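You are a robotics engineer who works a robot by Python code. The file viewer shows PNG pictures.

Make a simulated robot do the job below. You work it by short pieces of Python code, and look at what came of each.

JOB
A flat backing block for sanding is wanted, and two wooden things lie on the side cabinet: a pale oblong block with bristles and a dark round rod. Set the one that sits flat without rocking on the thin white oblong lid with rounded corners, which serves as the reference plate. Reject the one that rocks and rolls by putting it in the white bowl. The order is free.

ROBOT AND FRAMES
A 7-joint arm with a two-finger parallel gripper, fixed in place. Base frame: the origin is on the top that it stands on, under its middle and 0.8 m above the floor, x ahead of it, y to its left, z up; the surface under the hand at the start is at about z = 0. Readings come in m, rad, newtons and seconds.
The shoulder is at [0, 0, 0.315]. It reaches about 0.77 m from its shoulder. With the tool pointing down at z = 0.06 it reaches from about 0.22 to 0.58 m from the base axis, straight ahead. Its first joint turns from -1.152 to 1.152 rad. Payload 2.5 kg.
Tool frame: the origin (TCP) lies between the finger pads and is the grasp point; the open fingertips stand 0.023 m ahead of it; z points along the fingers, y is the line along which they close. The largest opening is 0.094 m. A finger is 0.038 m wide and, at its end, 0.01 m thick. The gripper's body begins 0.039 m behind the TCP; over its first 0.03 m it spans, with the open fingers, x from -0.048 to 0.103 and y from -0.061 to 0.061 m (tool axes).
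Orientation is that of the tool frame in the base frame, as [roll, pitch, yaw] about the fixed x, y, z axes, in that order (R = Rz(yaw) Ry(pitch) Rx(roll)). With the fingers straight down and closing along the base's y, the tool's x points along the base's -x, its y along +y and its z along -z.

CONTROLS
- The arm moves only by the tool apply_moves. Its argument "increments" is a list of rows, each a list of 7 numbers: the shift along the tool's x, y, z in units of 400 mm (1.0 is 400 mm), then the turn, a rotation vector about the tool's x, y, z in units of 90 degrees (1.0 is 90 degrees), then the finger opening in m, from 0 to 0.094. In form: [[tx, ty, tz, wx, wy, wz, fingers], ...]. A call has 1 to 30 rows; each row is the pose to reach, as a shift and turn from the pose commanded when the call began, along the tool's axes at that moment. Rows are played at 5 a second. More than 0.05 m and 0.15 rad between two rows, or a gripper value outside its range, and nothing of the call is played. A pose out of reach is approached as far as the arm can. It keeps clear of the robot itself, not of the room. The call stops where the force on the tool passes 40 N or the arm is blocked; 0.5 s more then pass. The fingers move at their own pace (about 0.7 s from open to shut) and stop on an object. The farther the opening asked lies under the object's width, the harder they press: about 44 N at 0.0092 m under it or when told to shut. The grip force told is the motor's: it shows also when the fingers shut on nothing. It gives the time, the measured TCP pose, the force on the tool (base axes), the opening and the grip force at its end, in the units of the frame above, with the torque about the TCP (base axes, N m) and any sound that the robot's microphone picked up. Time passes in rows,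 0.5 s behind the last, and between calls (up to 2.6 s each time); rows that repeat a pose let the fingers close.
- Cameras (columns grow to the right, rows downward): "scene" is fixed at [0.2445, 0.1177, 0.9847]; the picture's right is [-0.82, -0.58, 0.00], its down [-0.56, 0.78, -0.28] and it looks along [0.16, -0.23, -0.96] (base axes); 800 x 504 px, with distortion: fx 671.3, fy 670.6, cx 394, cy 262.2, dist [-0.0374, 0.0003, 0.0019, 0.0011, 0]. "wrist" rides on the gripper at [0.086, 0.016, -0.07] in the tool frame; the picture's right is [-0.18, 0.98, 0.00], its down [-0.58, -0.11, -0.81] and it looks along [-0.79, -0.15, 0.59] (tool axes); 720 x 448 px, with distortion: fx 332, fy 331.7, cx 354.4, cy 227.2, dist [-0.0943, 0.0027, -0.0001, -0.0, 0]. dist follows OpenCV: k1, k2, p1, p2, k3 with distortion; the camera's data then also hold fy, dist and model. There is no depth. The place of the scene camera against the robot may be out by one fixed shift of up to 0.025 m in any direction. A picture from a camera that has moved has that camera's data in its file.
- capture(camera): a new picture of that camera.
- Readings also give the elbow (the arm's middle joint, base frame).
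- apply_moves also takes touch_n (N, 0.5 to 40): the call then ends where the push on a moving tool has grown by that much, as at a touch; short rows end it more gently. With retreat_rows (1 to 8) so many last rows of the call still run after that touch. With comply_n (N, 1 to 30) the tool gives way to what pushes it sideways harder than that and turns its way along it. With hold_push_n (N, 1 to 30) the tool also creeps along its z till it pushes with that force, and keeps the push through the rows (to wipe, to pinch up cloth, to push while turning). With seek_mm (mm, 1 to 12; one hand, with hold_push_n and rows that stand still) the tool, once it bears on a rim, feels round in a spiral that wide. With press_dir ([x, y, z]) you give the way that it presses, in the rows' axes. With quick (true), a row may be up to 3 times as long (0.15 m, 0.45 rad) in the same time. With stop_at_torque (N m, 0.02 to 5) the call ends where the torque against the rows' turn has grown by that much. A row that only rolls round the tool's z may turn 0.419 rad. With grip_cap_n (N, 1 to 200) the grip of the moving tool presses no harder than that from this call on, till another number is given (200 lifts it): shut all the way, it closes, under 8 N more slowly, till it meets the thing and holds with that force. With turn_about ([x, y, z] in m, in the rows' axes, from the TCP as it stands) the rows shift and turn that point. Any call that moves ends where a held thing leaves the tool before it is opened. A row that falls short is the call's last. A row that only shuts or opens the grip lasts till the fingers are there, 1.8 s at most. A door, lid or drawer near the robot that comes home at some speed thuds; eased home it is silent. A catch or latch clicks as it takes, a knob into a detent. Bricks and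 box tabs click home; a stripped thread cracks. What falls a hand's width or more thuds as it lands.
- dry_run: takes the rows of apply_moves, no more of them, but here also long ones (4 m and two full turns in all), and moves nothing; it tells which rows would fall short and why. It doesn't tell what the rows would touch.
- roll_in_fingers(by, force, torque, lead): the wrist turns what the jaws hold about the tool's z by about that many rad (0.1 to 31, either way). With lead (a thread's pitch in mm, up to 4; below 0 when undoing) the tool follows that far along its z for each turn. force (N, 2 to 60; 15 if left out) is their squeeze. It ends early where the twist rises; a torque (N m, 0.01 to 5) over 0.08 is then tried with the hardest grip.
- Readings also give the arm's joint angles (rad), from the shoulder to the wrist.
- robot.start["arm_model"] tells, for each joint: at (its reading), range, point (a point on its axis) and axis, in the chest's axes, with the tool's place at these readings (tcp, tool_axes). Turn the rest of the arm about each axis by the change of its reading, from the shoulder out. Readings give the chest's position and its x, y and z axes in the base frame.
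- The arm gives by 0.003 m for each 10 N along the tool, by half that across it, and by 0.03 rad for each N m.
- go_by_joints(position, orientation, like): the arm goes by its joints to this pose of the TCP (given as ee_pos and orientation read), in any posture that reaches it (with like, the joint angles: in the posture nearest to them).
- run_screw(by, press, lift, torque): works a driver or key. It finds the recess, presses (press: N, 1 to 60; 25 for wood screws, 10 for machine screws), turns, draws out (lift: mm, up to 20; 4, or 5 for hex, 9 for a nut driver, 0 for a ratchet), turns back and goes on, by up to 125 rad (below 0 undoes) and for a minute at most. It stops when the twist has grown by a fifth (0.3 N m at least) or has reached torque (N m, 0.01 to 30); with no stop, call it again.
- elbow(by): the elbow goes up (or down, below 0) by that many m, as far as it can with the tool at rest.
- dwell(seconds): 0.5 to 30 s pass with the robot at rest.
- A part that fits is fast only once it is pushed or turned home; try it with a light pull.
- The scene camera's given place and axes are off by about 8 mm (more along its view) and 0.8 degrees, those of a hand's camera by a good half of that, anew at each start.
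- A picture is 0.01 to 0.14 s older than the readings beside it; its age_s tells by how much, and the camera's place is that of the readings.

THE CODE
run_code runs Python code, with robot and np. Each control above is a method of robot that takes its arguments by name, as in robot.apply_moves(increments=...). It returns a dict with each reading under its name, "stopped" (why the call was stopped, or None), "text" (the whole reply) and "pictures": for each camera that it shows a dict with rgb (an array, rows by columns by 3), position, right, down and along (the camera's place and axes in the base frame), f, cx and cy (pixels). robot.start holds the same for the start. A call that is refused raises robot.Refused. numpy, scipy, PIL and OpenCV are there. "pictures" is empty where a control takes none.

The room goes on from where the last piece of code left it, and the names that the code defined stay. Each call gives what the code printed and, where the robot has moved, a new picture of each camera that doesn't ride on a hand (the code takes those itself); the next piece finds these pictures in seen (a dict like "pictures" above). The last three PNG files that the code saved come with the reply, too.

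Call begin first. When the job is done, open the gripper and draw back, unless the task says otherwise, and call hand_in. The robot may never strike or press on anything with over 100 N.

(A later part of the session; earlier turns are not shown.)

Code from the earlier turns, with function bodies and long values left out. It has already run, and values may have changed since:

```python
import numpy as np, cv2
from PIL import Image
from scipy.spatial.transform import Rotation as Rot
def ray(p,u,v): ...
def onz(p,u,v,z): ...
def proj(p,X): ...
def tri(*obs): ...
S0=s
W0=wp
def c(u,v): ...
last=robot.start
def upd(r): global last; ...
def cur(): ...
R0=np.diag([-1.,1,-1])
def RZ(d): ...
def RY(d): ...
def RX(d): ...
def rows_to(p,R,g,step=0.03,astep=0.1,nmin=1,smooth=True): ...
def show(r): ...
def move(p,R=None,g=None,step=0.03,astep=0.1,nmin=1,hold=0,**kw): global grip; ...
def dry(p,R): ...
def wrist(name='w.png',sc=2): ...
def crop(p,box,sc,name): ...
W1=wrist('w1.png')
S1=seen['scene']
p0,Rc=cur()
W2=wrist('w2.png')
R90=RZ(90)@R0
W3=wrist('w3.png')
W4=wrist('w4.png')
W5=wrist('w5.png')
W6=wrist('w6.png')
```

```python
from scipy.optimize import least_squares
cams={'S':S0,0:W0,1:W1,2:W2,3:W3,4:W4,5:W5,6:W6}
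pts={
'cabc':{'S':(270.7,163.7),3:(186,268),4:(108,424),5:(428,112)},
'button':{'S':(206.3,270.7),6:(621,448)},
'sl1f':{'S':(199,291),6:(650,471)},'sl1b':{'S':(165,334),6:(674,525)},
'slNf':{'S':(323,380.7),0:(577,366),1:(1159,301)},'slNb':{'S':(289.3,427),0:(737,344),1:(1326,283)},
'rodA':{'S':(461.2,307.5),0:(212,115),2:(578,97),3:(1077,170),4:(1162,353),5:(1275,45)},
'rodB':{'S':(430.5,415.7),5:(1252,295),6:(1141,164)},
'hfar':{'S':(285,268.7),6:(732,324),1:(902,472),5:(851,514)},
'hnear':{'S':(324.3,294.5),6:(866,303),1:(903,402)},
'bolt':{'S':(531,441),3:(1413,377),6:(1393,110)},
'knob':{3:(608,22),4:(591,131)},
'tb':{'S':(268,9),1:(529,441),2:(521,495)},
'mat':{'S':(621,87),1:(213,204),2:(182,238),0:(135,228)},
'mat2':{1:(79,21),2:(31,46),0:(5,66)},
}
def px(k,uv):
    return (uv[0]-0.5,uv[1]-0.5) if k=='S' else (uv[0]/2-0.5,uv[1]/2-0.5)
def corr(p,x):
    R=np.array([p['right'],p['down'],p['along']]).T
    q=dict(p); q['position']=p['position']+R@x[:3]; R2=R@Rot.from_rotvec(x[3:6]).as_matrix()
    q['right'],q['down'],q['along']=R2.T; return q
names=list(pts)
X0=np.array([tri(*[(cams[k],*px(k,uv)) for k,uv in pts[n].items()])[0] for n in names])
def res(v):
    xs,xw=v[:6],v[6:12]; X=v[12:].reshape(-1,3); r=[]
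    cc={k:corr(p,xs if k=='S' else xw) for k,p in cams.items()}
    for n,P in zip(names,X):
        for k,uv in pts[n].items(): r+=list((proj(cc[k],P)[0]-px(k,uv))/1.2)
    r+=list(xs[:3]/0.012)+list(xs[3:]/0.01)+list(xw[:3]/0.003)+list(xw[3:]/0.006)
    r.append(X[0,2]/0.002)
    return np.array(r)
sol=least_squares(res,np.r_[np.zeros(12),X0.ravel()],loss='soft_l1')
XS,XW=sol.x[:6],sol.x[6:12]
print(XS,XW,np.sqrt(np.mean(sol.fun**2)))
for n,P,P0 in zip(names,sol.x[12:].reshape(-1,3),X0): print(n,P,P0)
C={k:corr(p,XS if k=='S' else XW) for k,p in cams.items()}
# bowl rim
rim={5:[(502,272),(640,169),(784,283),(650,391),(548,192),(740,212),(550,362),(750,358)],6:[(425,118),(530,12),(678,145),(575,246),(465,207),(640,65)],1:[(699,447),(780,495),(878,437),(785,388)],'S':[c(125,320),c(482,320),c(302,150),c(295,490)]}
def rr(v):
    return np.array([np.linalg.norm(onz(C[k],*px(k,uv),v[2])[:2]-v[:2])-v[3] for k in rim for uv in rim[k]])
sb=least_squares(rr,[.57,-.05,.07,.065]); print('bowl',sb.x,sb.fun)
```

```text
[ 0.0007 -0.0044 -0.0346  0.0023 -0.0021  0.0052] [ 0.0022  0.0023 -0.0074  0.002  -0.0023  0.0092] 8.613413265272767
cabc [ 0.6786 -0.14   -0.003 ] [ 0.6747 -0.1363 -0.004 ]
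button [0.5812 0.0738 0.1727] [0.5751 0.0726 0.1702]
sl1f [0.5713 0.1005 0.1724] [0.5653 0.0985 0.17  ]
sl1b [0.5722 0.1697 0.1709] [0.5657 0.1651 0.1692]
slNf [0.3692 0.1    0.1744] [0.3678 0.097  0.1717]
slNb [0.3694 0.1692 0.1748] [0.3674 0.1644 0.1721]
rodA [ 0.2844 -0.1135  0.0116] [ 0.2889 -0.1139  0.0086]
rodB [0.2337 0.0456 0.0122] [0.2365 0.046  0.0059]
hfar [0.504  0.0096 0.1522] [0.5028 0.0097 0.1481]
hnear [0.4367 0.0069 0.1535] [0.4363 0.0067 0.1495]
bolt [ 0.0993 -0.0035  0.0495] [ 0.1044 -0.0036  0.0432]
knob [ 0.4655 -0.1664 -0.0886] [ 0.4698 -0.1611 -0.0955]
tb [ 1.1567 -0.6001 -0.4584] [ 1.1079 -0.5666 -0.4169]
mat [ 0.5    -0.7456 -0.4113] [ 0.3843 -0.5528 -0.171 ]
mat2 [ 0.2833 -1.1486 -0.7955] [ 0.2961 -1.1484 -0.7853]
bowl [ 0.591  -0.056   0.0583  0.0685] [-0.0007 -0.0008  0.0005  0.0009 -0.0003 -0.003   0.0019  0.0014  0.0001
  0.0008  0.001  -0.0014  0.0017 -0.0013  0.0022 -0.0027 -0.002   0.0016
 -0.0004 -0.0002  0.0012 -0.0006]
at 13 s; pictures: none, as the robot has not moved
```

```python
pts['mat'].pop('S')
X0=np.array([tri(*[(cams[k],*px(k,uv)) for k,uv in pts[n].items()])[0] for n in names])
sol=least_squares(res,np.r_[np.zeros(12),X0.ravel()],loss='soft_l1')
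XS,XW=sol.x[:6],sol.x[6:12]
C={k:corr(p,XS if k=='S' else XW) for k,p in cams.items()}
print(XS,XW,np.sqrt(np.mean(sol.fun**2)))
for n,P,P0 in zip(names,sol.x[12:].reshape(-1,3),X0): print(n,P,{k:np.round(proj(C[k],P)[0]-px(k,uv),1).tolist() for k,uv in pts[n].items()})
sb=least_squares(rr,[.57,-.05,.07,.065]); print('bowl',sb.x,sb.fun)
def ortho(p,z,box=(0.2,0.7,-0.16,0.08),res=0.0004):
    xs=np.arange(box[0],box[1],res); ys=np.arange(box[3],box[2],-res)
    X,Y=np.meshgrid(xs,ys); P=np.c_[X.ravel(),Y.ravel(),np.full(X.size,z)]
    R=np.array([p['right'],p['down'],p['along']]); Xc=(P-p['position'])@R.T
    x=Xc[:,0]/Xc[:,2]; y=Xc[:,1]/Xc[:,2]; r2=x*x+y*y; k1,k2,p1,p2,k3=p['dist']
    f=1+k1*r2+k2*r2*r2
    u=(x*f+2*p1*x*y+p2*(r2+2*x*x))*p['f']+p['cx']; v=(y*f+p1*(r2+2*y*y)+2*p2*x*y)*p['fy']+p['cy']
    bad=(Xc[:,2]<0.01)|(r2>3); u[bad]=-10
    im=cv2.remap(np.ascontiguousarray(p['rgb']),u.reshape(X.shape).astype('f4'),v.reshape(X.shape).astype('f4'),cv2.INTER_CUBIC)
    for gx in np.arange(np.ceil(box[0]/.02)*.02,box[1],0.02):
        i=int(round((gx-box[0])/res)); cv2.line(im,(i,0),(i,im.shape[0]),(0,160,255),1); cv2.putText(im,'%.2f'%gx,(i+2,12),0,0.4,(255,0,0),1)
    for gy in np.arange(np.ceil(box[2]/.02)*.02,box[3],0.02):
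        j=int(round((box[3]-gy)/res)); cv2.line(im,(0,j),(im.shape[1],j),(0,160,255),1); cv2.putText(im,'%.2f'%gy,(2,j-2),0,0.4,(255,0,0),1)
    return im
bx=(0.3,0.5,-0.13,0.01)
Image.fromarray(np.vstack([np.hstack([ortho(C[k],0.033,bx) for k in ks]) for ks in [('S',1,2),(3,5,6)]])).save('o1.png')
Image.fromarray(np.vstack([np.hstack([ortho(C[k],0.008,bx) for k in ks]) for ks in [('S',1,2),(3,5,4)]])).save('o2.png')
```

```text
[-0.0025 -0.0108 -0.0346 -0.0052  0.0019  0.0088] [ 0.002   0.0017 -0.0071 -0.0012 -0.0012  0.009 ] 0.615395323265719
cabc [ 0.6777 -0.1396 -0.0026] {'S': [0.1, 0.6], 3: [-0.6, 0.8], 4: [-0.6, -0.0], 5: [1.1, -0.2]}
button [0.5806 0.0731 0.1741] {'S': [-0.3, -0.3], 6: [0.3, -0.1]}
sl1f [0.5708 0.0999 0.1738] {'S': [-0.0, -0.0], 6: [0.1, -0.0]}
sl1b [0.5719 0.1688 0.1725] {'S': [-0.4, -0.3], 6: [0.5, -0.2]}
slNf [0.3697 0.1001 0.1742] {'S': [-0.1, -0.2], 0: [-0.1, -0.6], 1: [0.1, 0.4]}
slNb [0.37   0.1693 0.1746] {'S': [-0.1, -0.1], 0: [-0.1, -0.7], 1: [0.1, 0.6]}
rodA [ 0.2847 -0.1133  0.0118] {'S': [0.1, 0.6], 0: [-0.3, -0.2], 2: [-0.4, 0.1], 3: [-1.1, 1.3], 4: [0.5, -0.5], 5: [-0.2, 0.0]}
rodB [0.233  0.047  0.0116] {'S': [0.2, -0.1], 5: [-0.5, 0.0], 6: [0.5, 0.1]}
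hfar [0.5038 0.0096 0.1529] {'S': [-0.6, -0.1], 6: [-0.0, -0.1], 1: [0.7, 2.0], 5: [0.8, -2.3]}
hnear [0.4367 0.007  0.1541] {'S': [1.3, 0.2], 6: [-0.5, -0.3], 1: [0.6, 0.3]}
bolt [ 0.0979 -0.002   0.0486] {'S': [0.3, -0.0], 3: [-0.7, 0.1], 6: [0.7, -0.2]}
knob [ 0.4659 -0.165  -0.0904] {3: [-0.5, -0.1], 4: [0.4, 0.1]}
tb [ 1.131  -0.5844 -0.4344] {'S': [0.0, -0.0], 1: [0.3, 0.0], 2: [-0.2, -0.0]}
mat [ 0.6854 -1.1648 -0.801 ] {1: [0.6, 0.6], 2: [-0.8, -0.1], 0: [0.1, -0.5]}
mat2 [ 0.2878 -1.1485 -0.7956] {1: [0.4, 0.4], 2: [-0.5, -0.0], 0: [0.1, -0.4]}
bowl [ 0.5903 -0.056   0.0597  0.0683] [-0.0004 -0.0004  0.0001  0.0006  0.0002 -0.003   0.0018  0.0008  0.0001
  0.0005  0.0009 -0.0009  0.0019 -0.0015  0.0019 -0.0019 -0.0017  0.0014
 -0.0014  0.0008  0.0001  0.0002]
at 13 s; pictures: o1.png, o2.png
```

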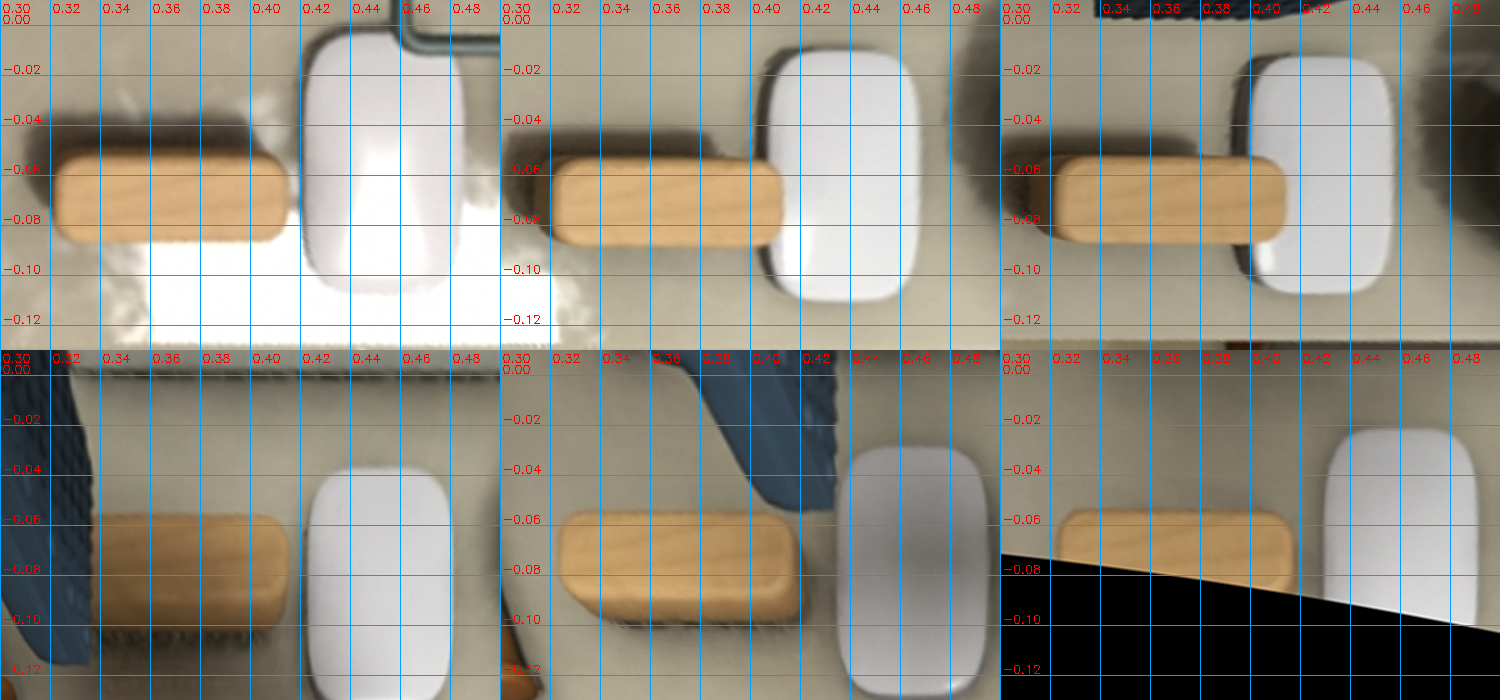

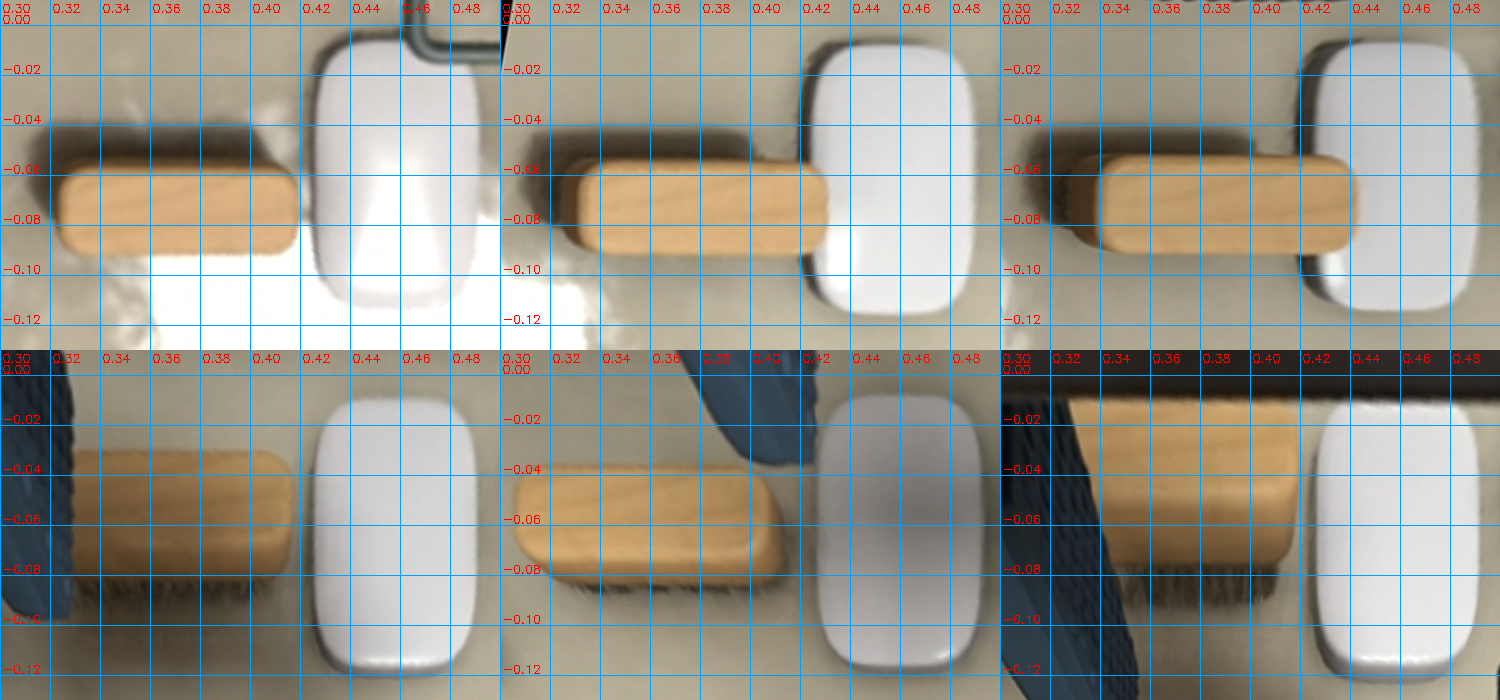

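```python
move([0.38,-0.09,0.24],R0,hold=1)
move([0.362,-0.0705,0.085],R0,g=0.07,hold=3)
W7=wrist('w7.png'); C[7]=corr(W7,XW)
p0,Rc=cur()
def overlay(p,P,name,sc=2,lines=()):
    im=np.array(Image.fromarray(p['rgb']).resize((p['rgb'].shape[1]*sc,p['rgb'].shape[0]*sc),Image.LANCZOS))
    for uv in proj(p,P): cv2.circle(im,tuple(int(round(x)) for x in (uv+.5)*sc),3,(255,0,0),-1)
    for L in lines: cv2.polylines(im,[np.round((proj(p,L)+.5)*sc).astype('i4')],False,(0,255,0),1)
    Image.fromarray(im).save(name)
w_=last['width']/2
P=[p0+Rc@[x,y,z] for x in(-.019,.019) for y in(-w_,w_) for z in (0.023,0)]
overlay(C[7],P,'w7.png',lines=[[[.321,-.088,.031],[.415,-.088,.031],[.415,-.053,.031],[.321,-.053,.031],[.321,-.088,.031]]])
```

```text
{'stopped': None, 'ee_pos': [0.3786, -0.0893, 0.2392], 'orientation': [-3.137, 0.003, -3.136], 'force': [-1.1, -0.5, -0.7], 'ft_torque': [0.02, 0.01, 0.02], 'width': 0.094, 'finger_force': 0.0, 'joint angles': [0.061, 0.403, -0.204, 1.868, 0.098, 0.876, -0.316], 'elbow': [0.14, -0.0124, 0.577]}
  > joints allow a turn about the tool's z of: [4.014, -3.316]
{'stopped': None, 'ee_pos': [0.3652, -0.0706, 0.0868], 'orientation': [3.14, 0.0, 3.137], 'force': [0.1, 0.2, -0.7], 'ft_torque': [0.0, 0.0, -0.02], 'width': 0.0699, 'finger_force': 0.0, 'joint angles': [0.094, 0.74, -0.117, 1.977, 0.188, 0.436, -0.347], 'elbow': [0.221, -0.0235, 0.52]}
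  > mean force: [0.1, -0.17, -0.14]
  > joints allow a turn about the tool's z of: [4.189, -3.665]
at 18 s; pictures: scene, w7.png
```

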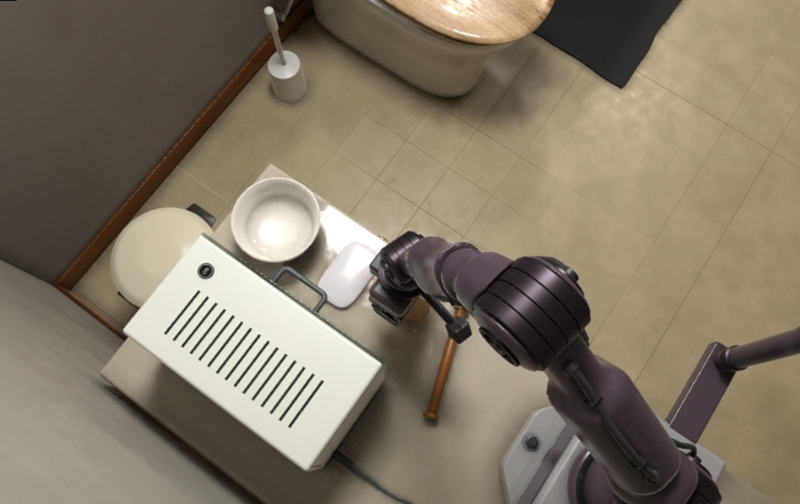

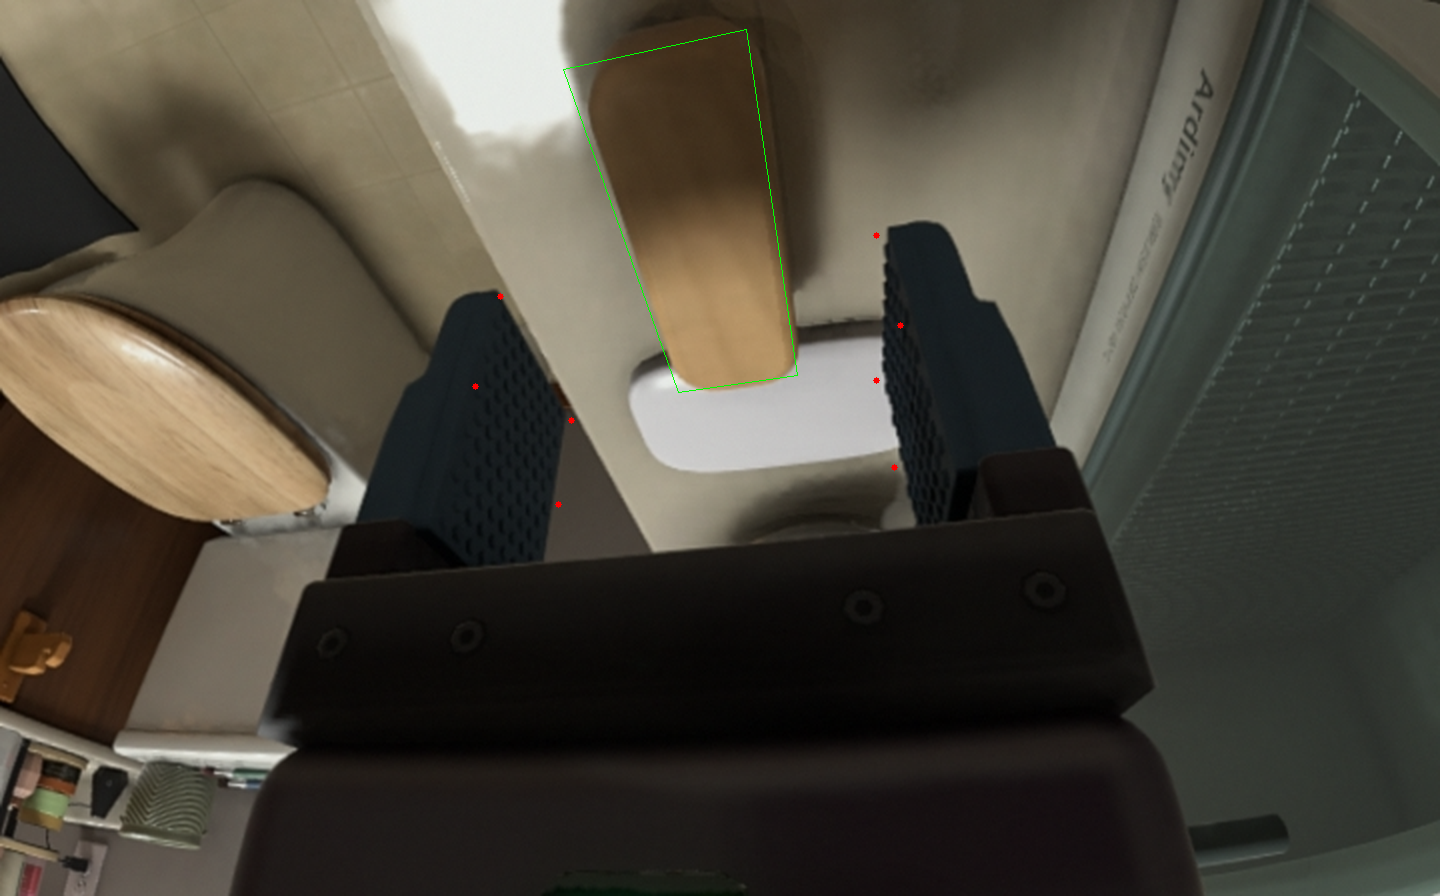

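```python
move([0.362,-0.0705,0.032],R0,g=0.06,step=0.012,hold=2,touch_n=6)
W8=wrist('w8.png')
if last['stopped'] is None:
    grip=0.0
    r=upd(robot.apply_moves(increments=[[0,0,0,0,0,0,0.0]]*6,grip_cap_n=18)); show(r)
    W9=wrist('w9.png')
```

```text
{'stopped': "stopped in row 6: the force on the tool changed by as much as was asked; the commanded pose now lies on the row's line, as far along as the tool got", 'ee_pos': [0.3594, -0.0717, 0.0347], 'orientation': [3.137, 0.0, -3.135], 'force': [0.2, -0.1, 0.7], 'ft_torque': [-0.02, -0.01, 0.01], 'width': 0.0601, 'finger_force': 0.3, 'joint angles': [0.131, 0.887, -0.075, 1.946, 0.199, 0.318, -0.372], 'elbow': [0.2463, -0.0358, 0.486]}
  > joints allow a turn about the tool's z of: [4.189, -3.84]
  > stopped in row 6: the force on the tool changed by as much as was asked; the commanded pose now lies on the row's line, as far along as the tool got
at 21 s; pictures: scene, w8.png
```

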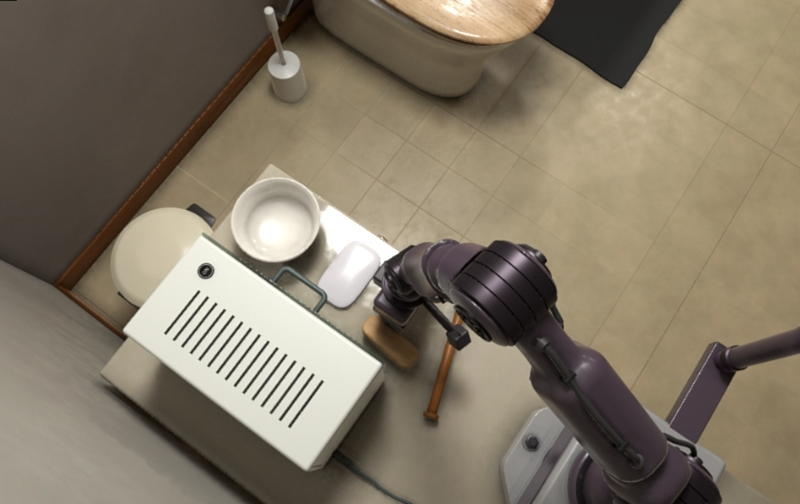

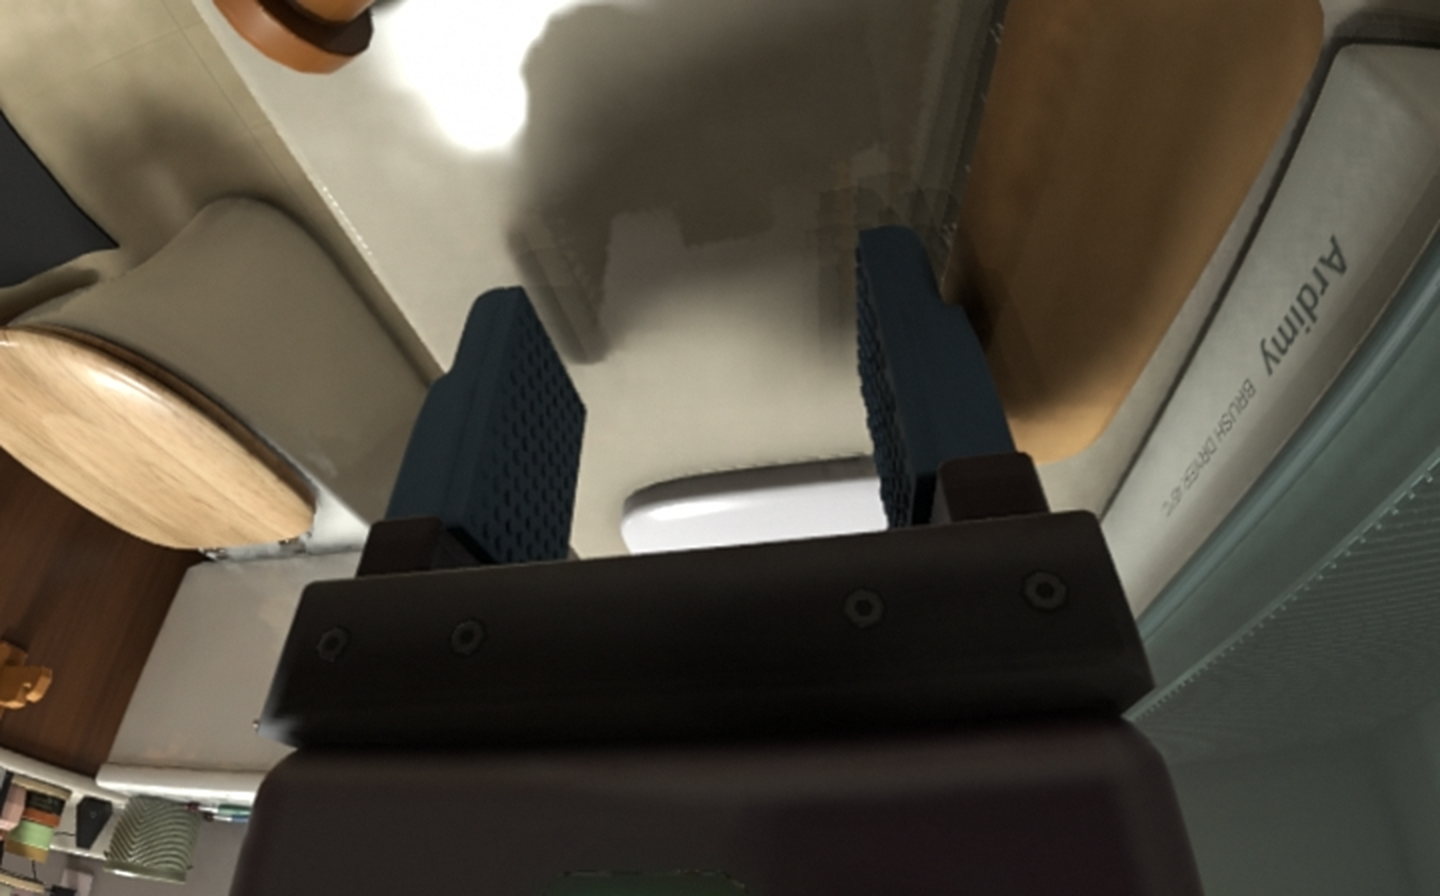

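```python
S2=seen['scene']
p0,Rc=cur()
move(p0+[0,-0.004,0.06],R0,step=0.012,hold=1)
move([0.33,-0.07,0.15],R0,g=0.094,hold=3)
W9=wrist('w9.png'); C[9]=corr(W9,XW)
crop(S2,(300,220,500,420),5,'s2.png')
```

```text
{'stopped': None, 'ee_pos': [0.3592, -0.0744, 0.095], 'orientation': [-3.141, -0.001, 3.137], 'force': [1.1, -0.3, 0.4], 'ft_torque': [0.0, -0.01, -0.01], 'width': 0.0601, 'finger_force': 0.2, 'joint angles': [0.108, 0.707, -0.115, 1.998, 0.176, 0.449, -0.351], 'elbow': [0.2141, -0.0256, 0.5244]}
  > joints allow a turn about the tool's z of: [4.189, -3.665]
{'stopped': None, 'ee_pos': [0.3294, -0.0703, 0.1518], 'orientation': [-3.141, 0.002, -3.137], 'force': [0.1, 0.6, 0.2], 'ft_torque': [-0.01, 0.0, -0.02], 'width': 0.0941, 'finger_force': 0.0, 'joint angles': [0.084, 0.49, -0.148, 2.131, 0.14, 0.527, -0.34], 'elbow': [0.1638, -0.0195, 0.5668]}
  > mean force: [-0.39, 0.01, 0.37]
  > joints allow a turn about the tool's z of: [4.189, -3.665]
at 24 s; pictures: scene, w9.png, s2.png
```

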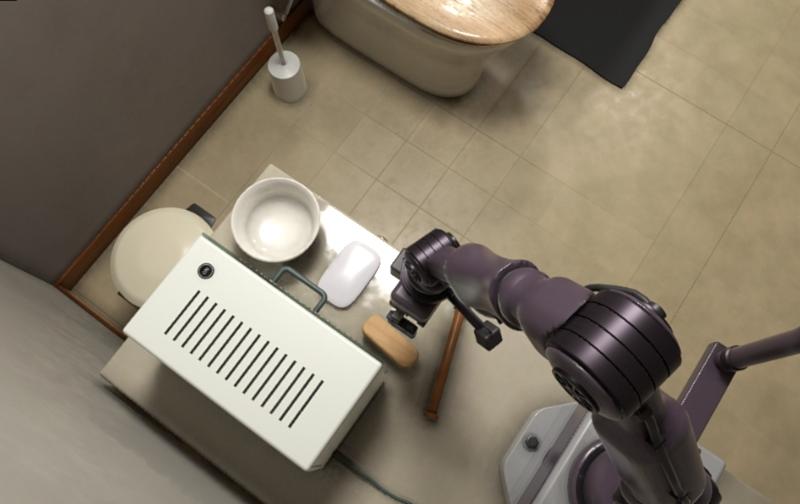

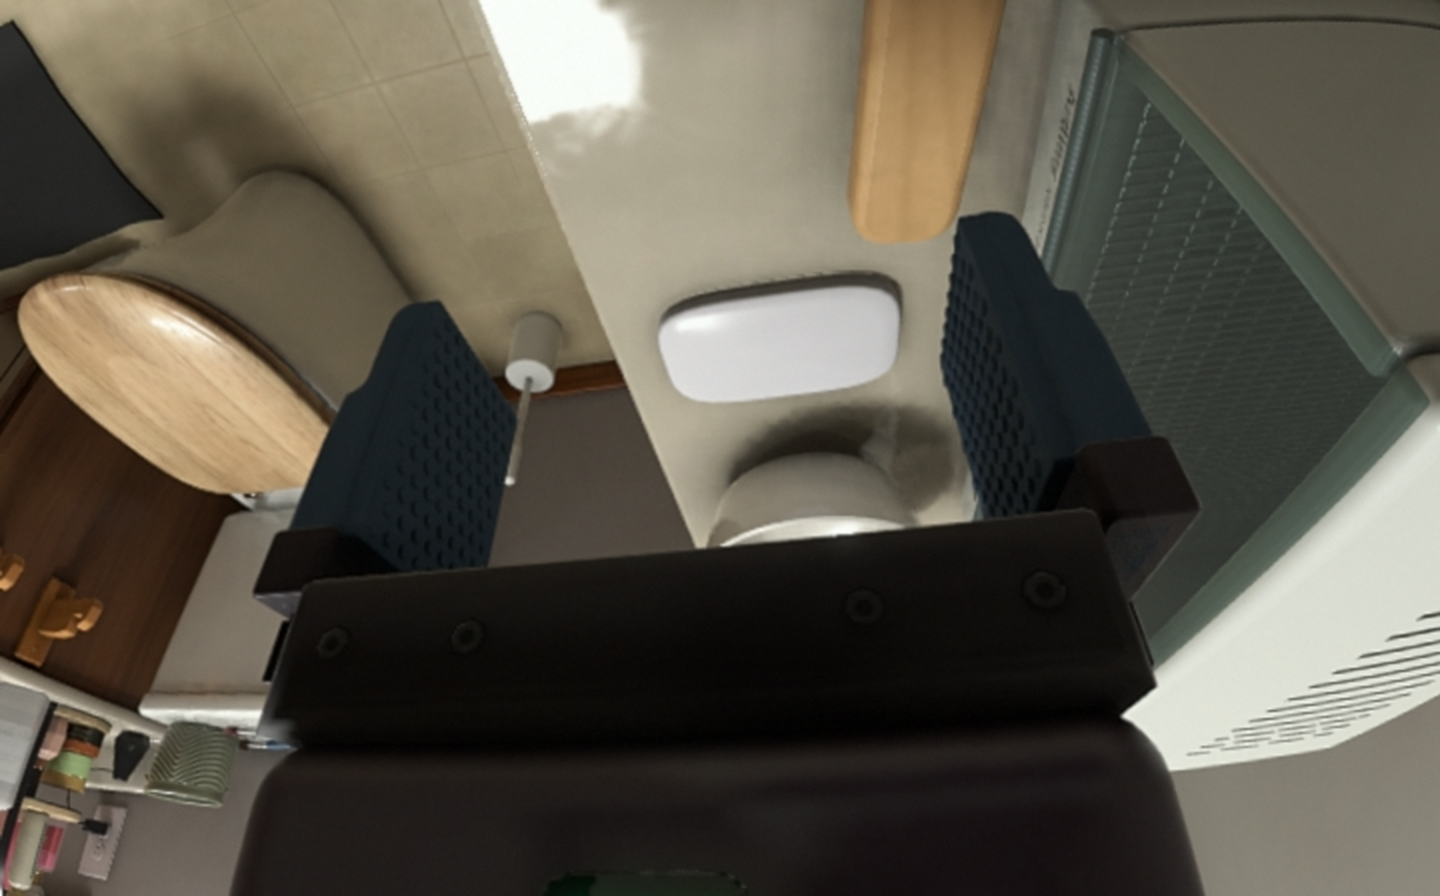

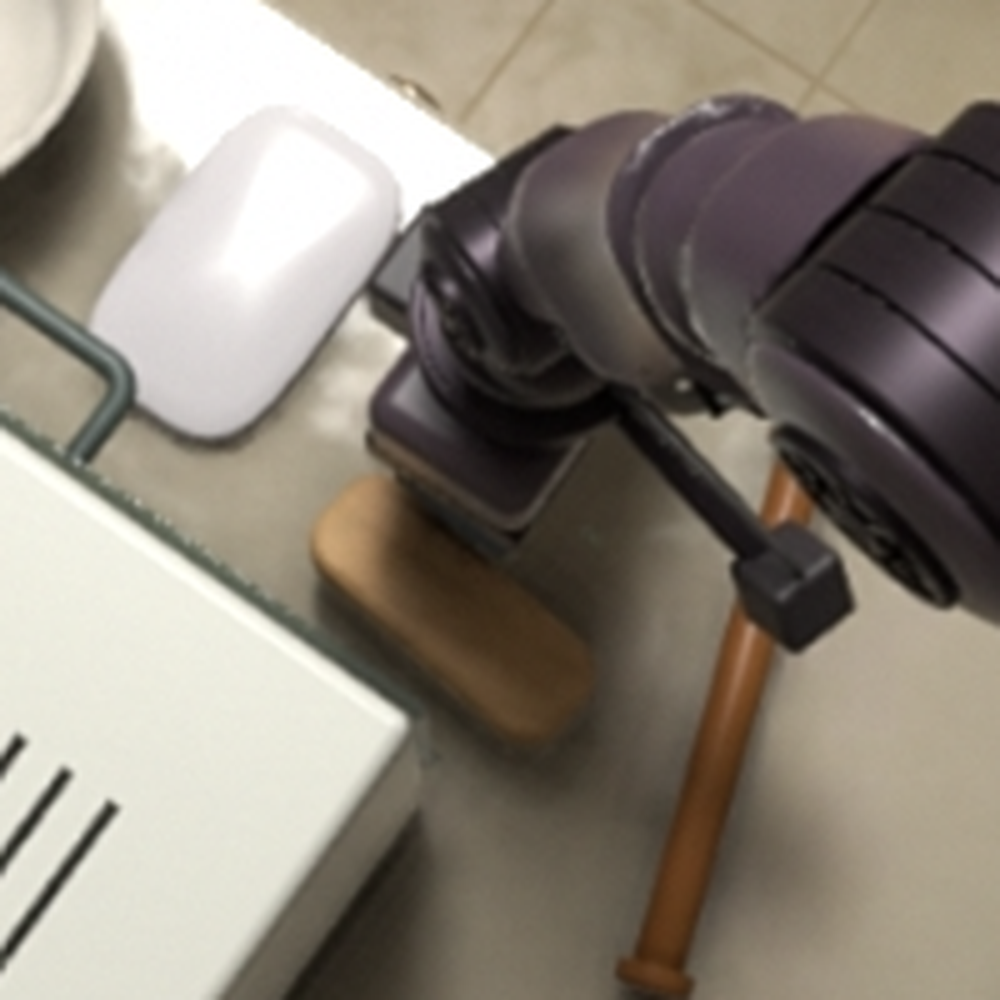

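```python
move([0.27,-0.06,0.16],R0,hold=3)
W10=wrist('w10.png'); C[10]=corr(W10,XW)
S3=corr(robot.capture(camera='scene')['pictures']['scene'],XS)
bx=(0.22,0.46,-0.08,0.08)
Image.fromarray(np.vstack([np.hstack([ortho(p,z,bx) for p in (S3,C[10])]) for z in (0.031,0.0)])).save('o1.png')
```

```text
{'stopped': None, 'ee_pos': [0.271, -0.0608, 0.1584], 'orientation': [-3.136, -0.005, 3.137], 'force': [0.0, 0.7, -0.2], 'ft_torque': [0.03, -0.01, 0.0], 'width': 0.0941, 'finger_force': 0.1, 'joint angles': [0.061, 0.344, -0.168, 2.36, 0.117, 0.45, -0.319], 'elbow': [0.1252, -0.0139, 0.5875]}
  > mean force: [0.12, -0.39, -0.02]
  > joints allow a turn about the tool's z of: [4.189, -3.491]
at 25 s; pictures: scene, w10.png, o1.png
```

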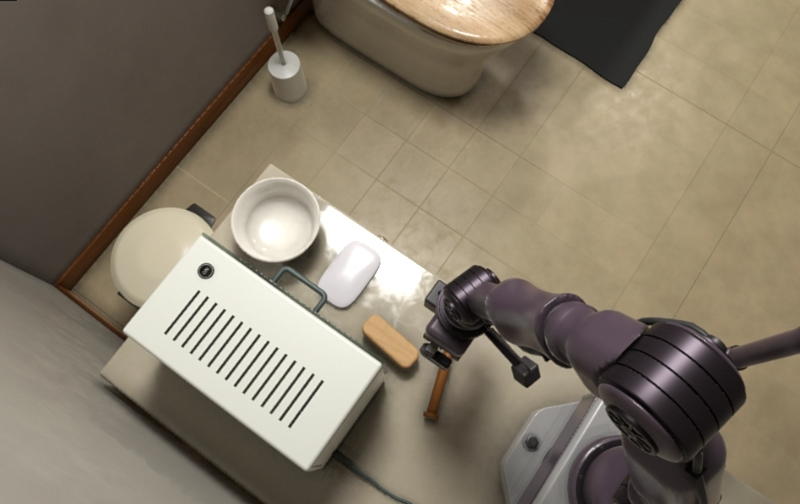

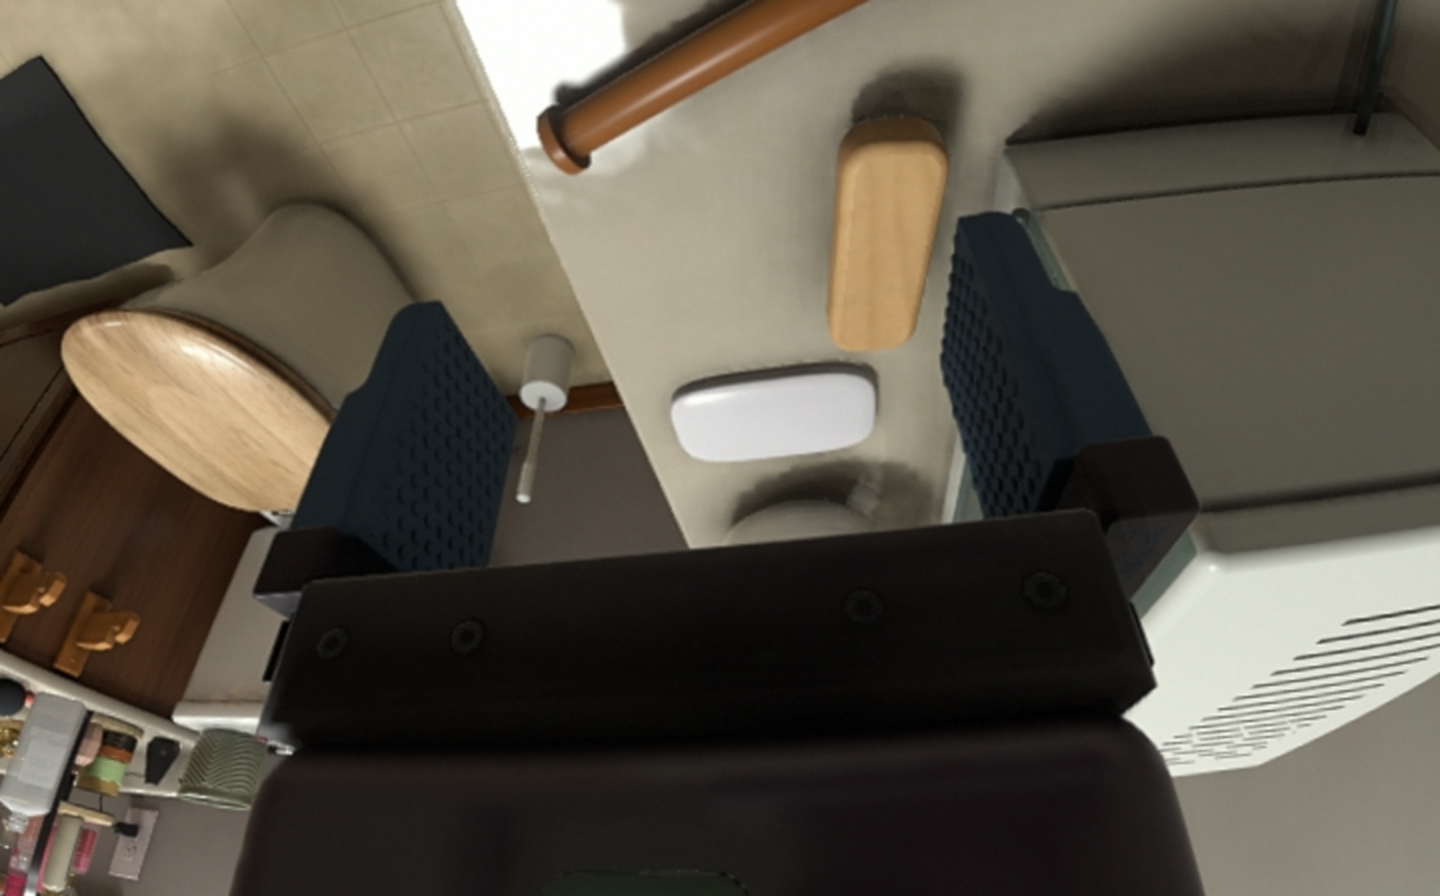

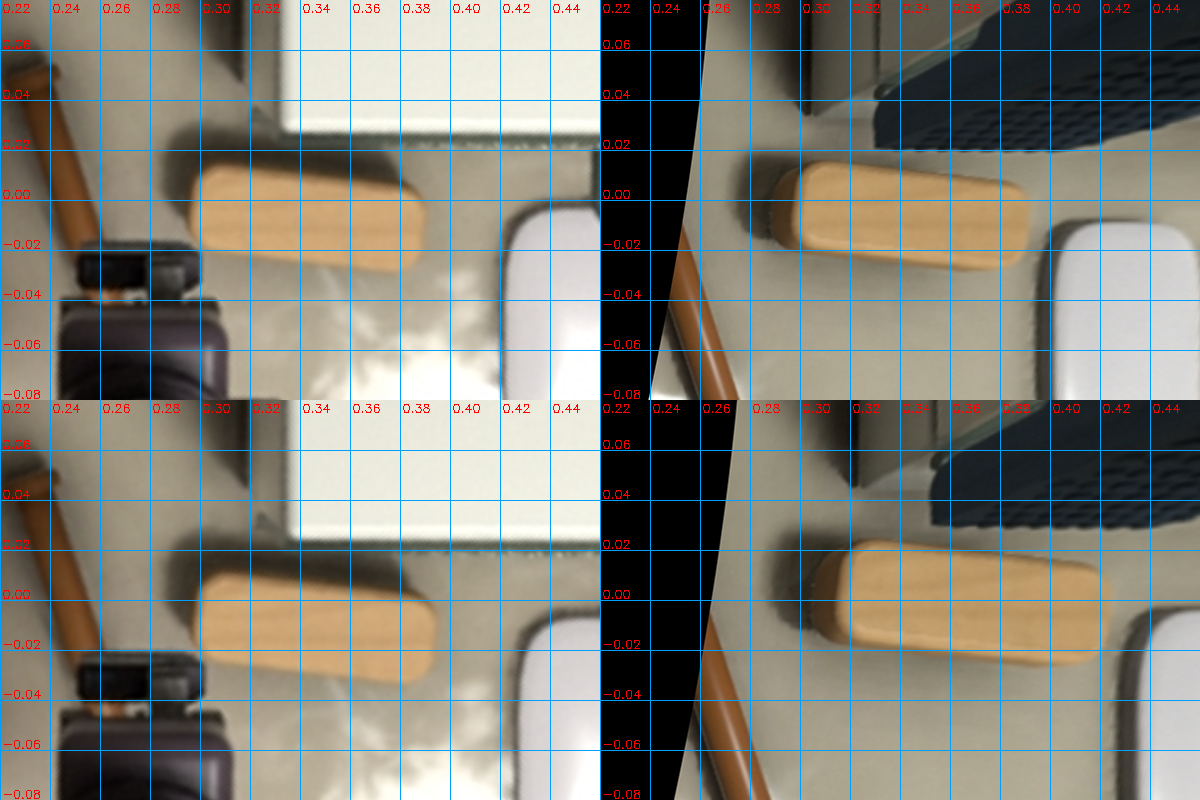

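```python
p0,Rc=cur()
def tool_ray(p,uv):
    o,d=ray(p,*px(0,uv)); return Rc.T@(o-p0),Rc.T@d
for uv in [(305,583),(1095,512),(260,735),(1155,685),(290,755),(1125,718),(232,895),(1203,895)]:
    o,d=tool_ray(C[10],uv)
    print(uv,'z-.039',o+d*(-0.039-o[2])/d[2],'x.02',o+d*(0.02-o[0])/d[0],'x.028',o+d*(0.028-o[0])/d[0])
# door front
print('door top corner',tri((C['S'],*px('S',c(742,895))),(C[2],*px(2,(1312,548))),(C[5],*px(5,(1242,523)))))
print('hinge',tri((C['S'],*px('S',c(745,930))),(C[2],*px(2,(1080,178))),(C[9],*px(9,(1102,33))),(C[5],*px(5,(1143,336))),(C[6],*px(6,(1029,194)))))
print('base corner',tri((C[10],*px(2,(1005,147))),(C[2],*px(2,(1057,110))),(C[6],*px(6,(1003,167)))))
print('body top corner',tri((C['S'],*px('S',c(728,900))),(C[2],*px(2,(1328,566))),(C[10],*px(2,(1213,566)))))
# side profile of the hand from the scene camera
Rh=RY(-75)@R0
dry([0.42,-0.04,0.42],Rh)
```

```text
(305, 583) z-.039 [ 0.0228 -0.049  -0.039 ] x.02 [ 0.02   -0.0519 -0.0374] x.028 [ 0.028  -0.0438 -0.0418]
(1095, 512) z-.039 [ 0.0213  0.0513 -0.039 ] x.02 [ 0.02    0.0518 -0.0383] x.028 [ 0.028   0.0482 -0.0426]
(260, 735) z-.039 [-0.0577 -0.1285 -0.039 ] x.02 [ 0.02   -0.051  -0.0586] x.028 [ 0.028  -0.0431 -0.0606]
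(1155, 685) z-.039 [-0.0578  0.0862 -0.039 ] x.02 [ 0.02    0.0515 -0.0586] x.028 [ 0.028   0.0479 -0.0606]
(290, 755) z-.039 [-0.0806 -0.1378 -0.039 ] x.02 [ 0.02   -0.0455 -0.061 ] x.028 [ 0.028  -0.0381 -0.0627]
(1125, 718) z-.039 [-0.086  0.089 -0.039] x.02 [ 0.02    0.0476 -0.0614] x.028 [ 0.028   0.0444 -0.0631]
(232, 895) z-.039 [ 8.8335  8.4159 -0.039 ] x.02 [ 0.02   -0.0485 -0.0768] x.028 [ 0.028  -0.0408 -0.0767]
(1203, 895) z-.039 [ 2.5054 -1.0062 -0.039 ] x.02 [ 0.02    0.05   -0.0776] x.028 [ 0.028   0.0466 -0.0774]
door top corner (array([0.319 , 0.0377, 0.1701]), [0.0011696102097172164, 0.001052922672841505, 0.001087966686084286])
hinge (array([0.3199, 0.0359, 0.045 ]), [0.00038590660214913913, 0.000639776796958332, 0.0013339885044028371, 0.00015460673335919263, 0.00037717111786213307])
base corner (array([0.3225, 0.0442, 0.0003]), [0.0009521977018388716, 0.00013183469122053987, 0.0008846800437779007])
body top corner (array([0.3206, 0.0416, 0.1748]), [0.0006544089523062537, 0.0014809061199250674, 0.000997514941796862])
every row is in reach
at 25 s; pictures: scene
```

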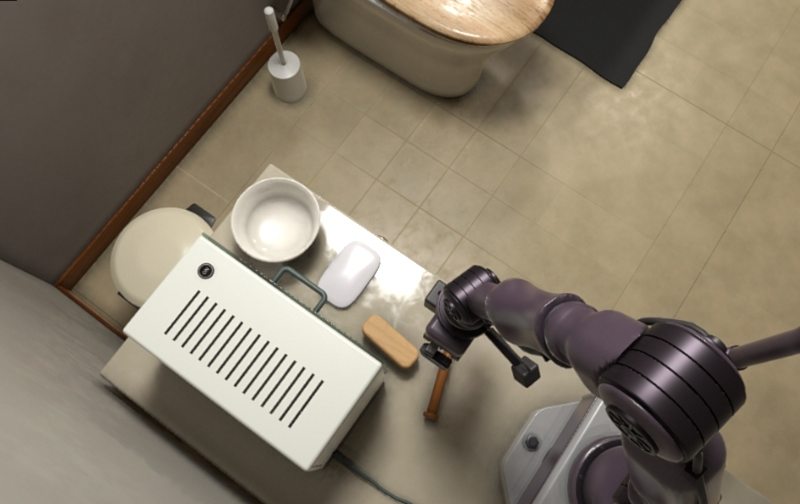

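```python
est=[*cur(),1]
def meas(): return np.array(last['ee_pos'],float),Rot.from_euler('xyz',last['orientation']).as_matrix()
def cur(): return est[0].copy(),est[1].copy()
def move(p,R=None,g=None,step=0.03,astep=0.1,nmin=1,hold=0,quiet=False,**kw):
    global grip,est
    if R is None: R=cur()[1]
    if g is not None: grip=g
    rows=rows_to(p,R,grip,step,astep,nmin)
    rows=(rows+[rows[-1]]*hold)[:30]
    r=upd(robot.apply_moves(increments=rows,**kw))
    pm,Rm=meas()
    if r['stopped'] or np.linalg.norm(pm-p)>0.008: est=[pm,Rm,1]
    else:
        n=est[2]+1; k=max(1/n,0.25)
        est=[np.array(p)+k*(pm-p),R@Rot.from_rotvec(k*Rot.from_matrix(R.T@Rm).as_rotvec()).as_matrix(),n]
    if not quiet or r['stopped']: show(r)
    return r
def wcam(name=None):
    p=robot.capture(camera='wrist')['pictures']['wrist']
    if name: Image.fromarray(p['rgb']).resize((1440,896),Image.LANCZOS).save(name)
    pm,Rm=meas(); pe,Re=cur(); D=Re@Rm.T
    q=dict(p); q['position']=pe+D@(p['position']-pm)
    for k in('right','down','along'): q[k]=D@p[k]
    return corr(q,XW)
bc=np.array([0.343,-0.007,0]); byaw=-6.5
u=RZ(byaw)[:,0]; n=RZ(byaw)[:,1]
Rs=RZ(byaw)@RX(5)@R0
tip=bc+0.008*u+0.0235*n+[0,0,0.014]
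Ps=tip-Rs@[0,0.038,0.023]; print(Ps)
move(Ps+[0,-0.025,0.10],Rs,g=0.076,hold=1,quiet=True)
move(Ps+[0,-0.012,0.035],Rs,hold=1,step=0.012,touch_n=4,quiet=True)
move(Ps+[0,-0.002,0.028],Rs,hold=2,step=0.005,touch_n=3)
Wa=wcam()
def brushbox(c_,yaw,z=0.031,L=0.047,Wd=0.0175):
    return [np.array([c_[0],c_[1],z])+RZ(yaw)@[a*L,b*Wd,0] for a,b in[(-1,-1),(1,-1),(1,1),(-1,1),(-1,-1)]]
p0,Rc=cur(); print(p0)
overlay(Wa,[p0+Rc@[x,y,.023] for x in(-.019,.019) for y in(-.038,.038)],'wa.png',lines=[brushbox(bc,byaw)])
```

```text
[ 0.3491 -0.0242  0.0336]
{'stopped': None, 'ee_pos': [0.3492, -0.0265, 0.0616], 'orientation': [3.053, 0.0, 3.032], 'force': [-0.3, 0.0, -0.5], 'ft_torque': [0.01, -0.02, -0.02], 'width': 0.0758, 'finger_force': 0.0, 'joint angles': [0.106, 0.784, -0.014, 2.044, 0.311, 0.328, -0.3], 'elbow': [0.2276, -0.0244, 0.506]}
  > mean force: [0.21, -0.33, 0.35]
  > joints allow a turn about the tool's z of: [4.014, -4.014]
[ 0.3491 -0.0262  0.0616]
at 31 s; pictures: scene, wa.png
```

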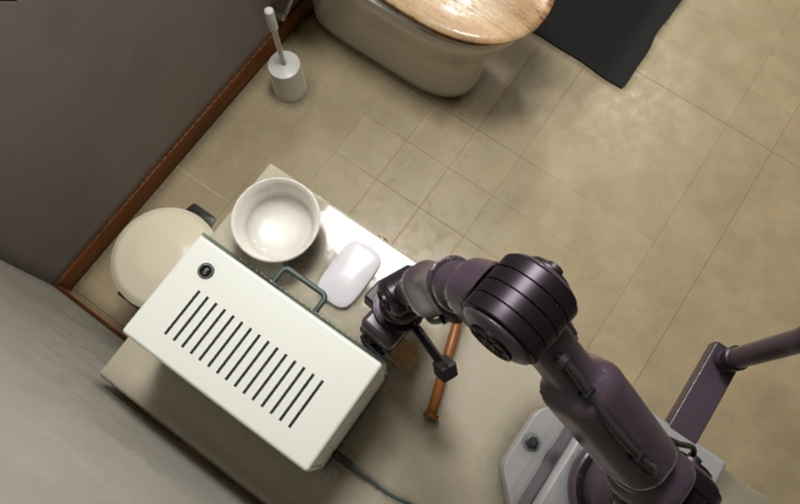

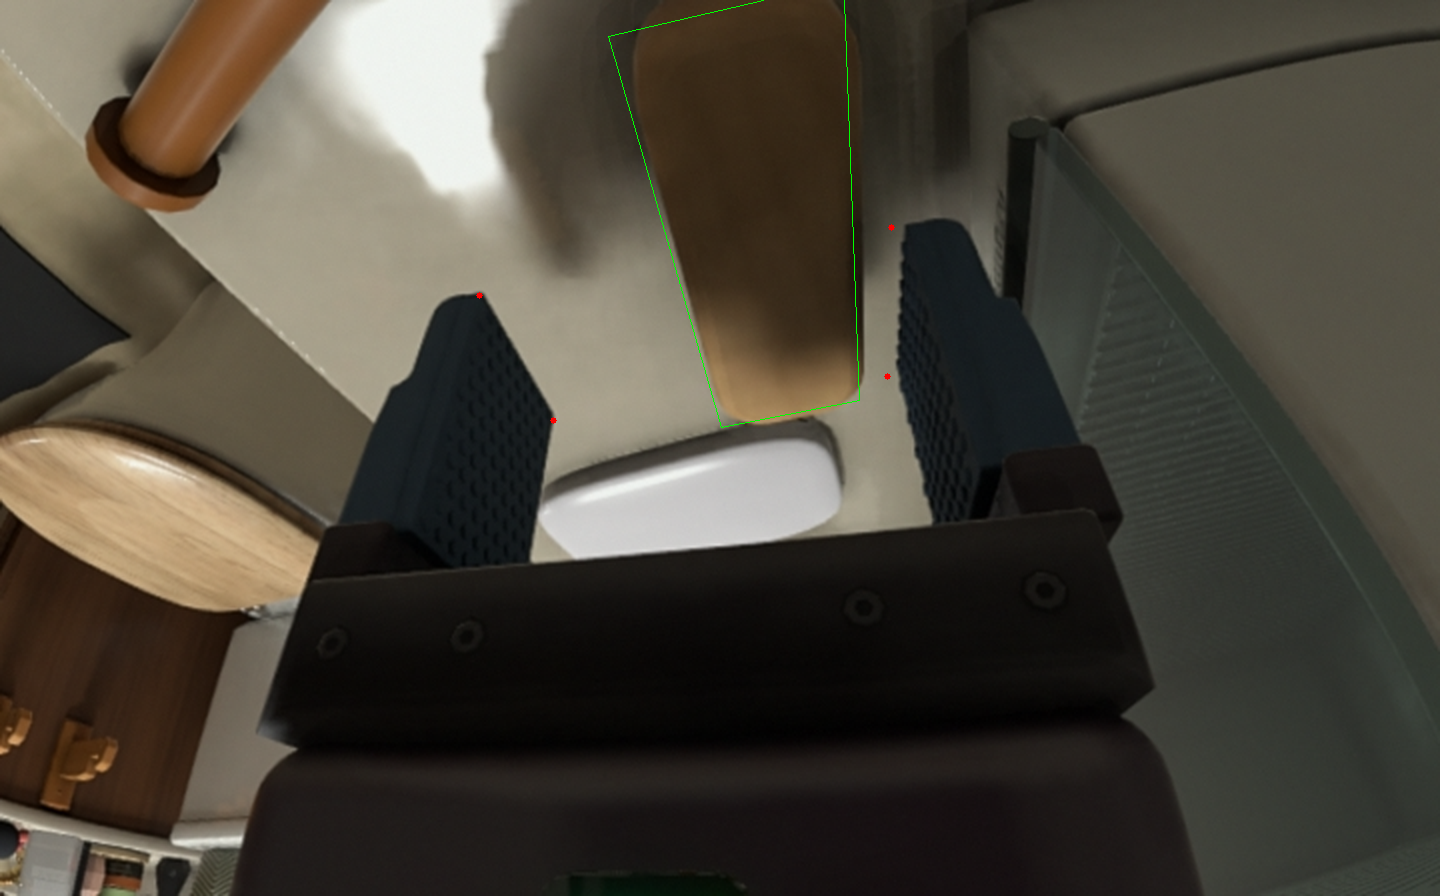

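```python
move(Ps+[0,-0.0015,0.0],Rs,hold=2,step=0.005,touch_n=3)
Wa=wcam()
p0,Rc=cur(); print(p0)
overlay(Wa,[p0+Rc@[x,y,.023] for x in(-.019,.019) for y in(-.038,.038)],'wa.png',lines=[brushbox(bc,byaw)])
```

```text
{'stopped': None, 'ee_pos': [0.3496, -0.0256, 0.0343], 'orientation': [3.051, 0.002, 3.029], 'force': [0.4, 0.3, -0.2], 'ft_torque': [0.01, 0.01, -0.01], 'width': 0.0758, 'finger_force': 0.0, 'joint angles': [0.124, 0.871, 0.009, 2.014, 0.316, 0.269, -0.312], 'elbow': [0.2483, -0.0293, 0.4873]}
  > mean force: [0.28, 0.35, -0.03]
  > joints allow a turn about the tool's z of: [4.014, -4.014]
[ 0.3492 -0.0256  0.0338]
at 33 s; pictures: scene, wa.png
```

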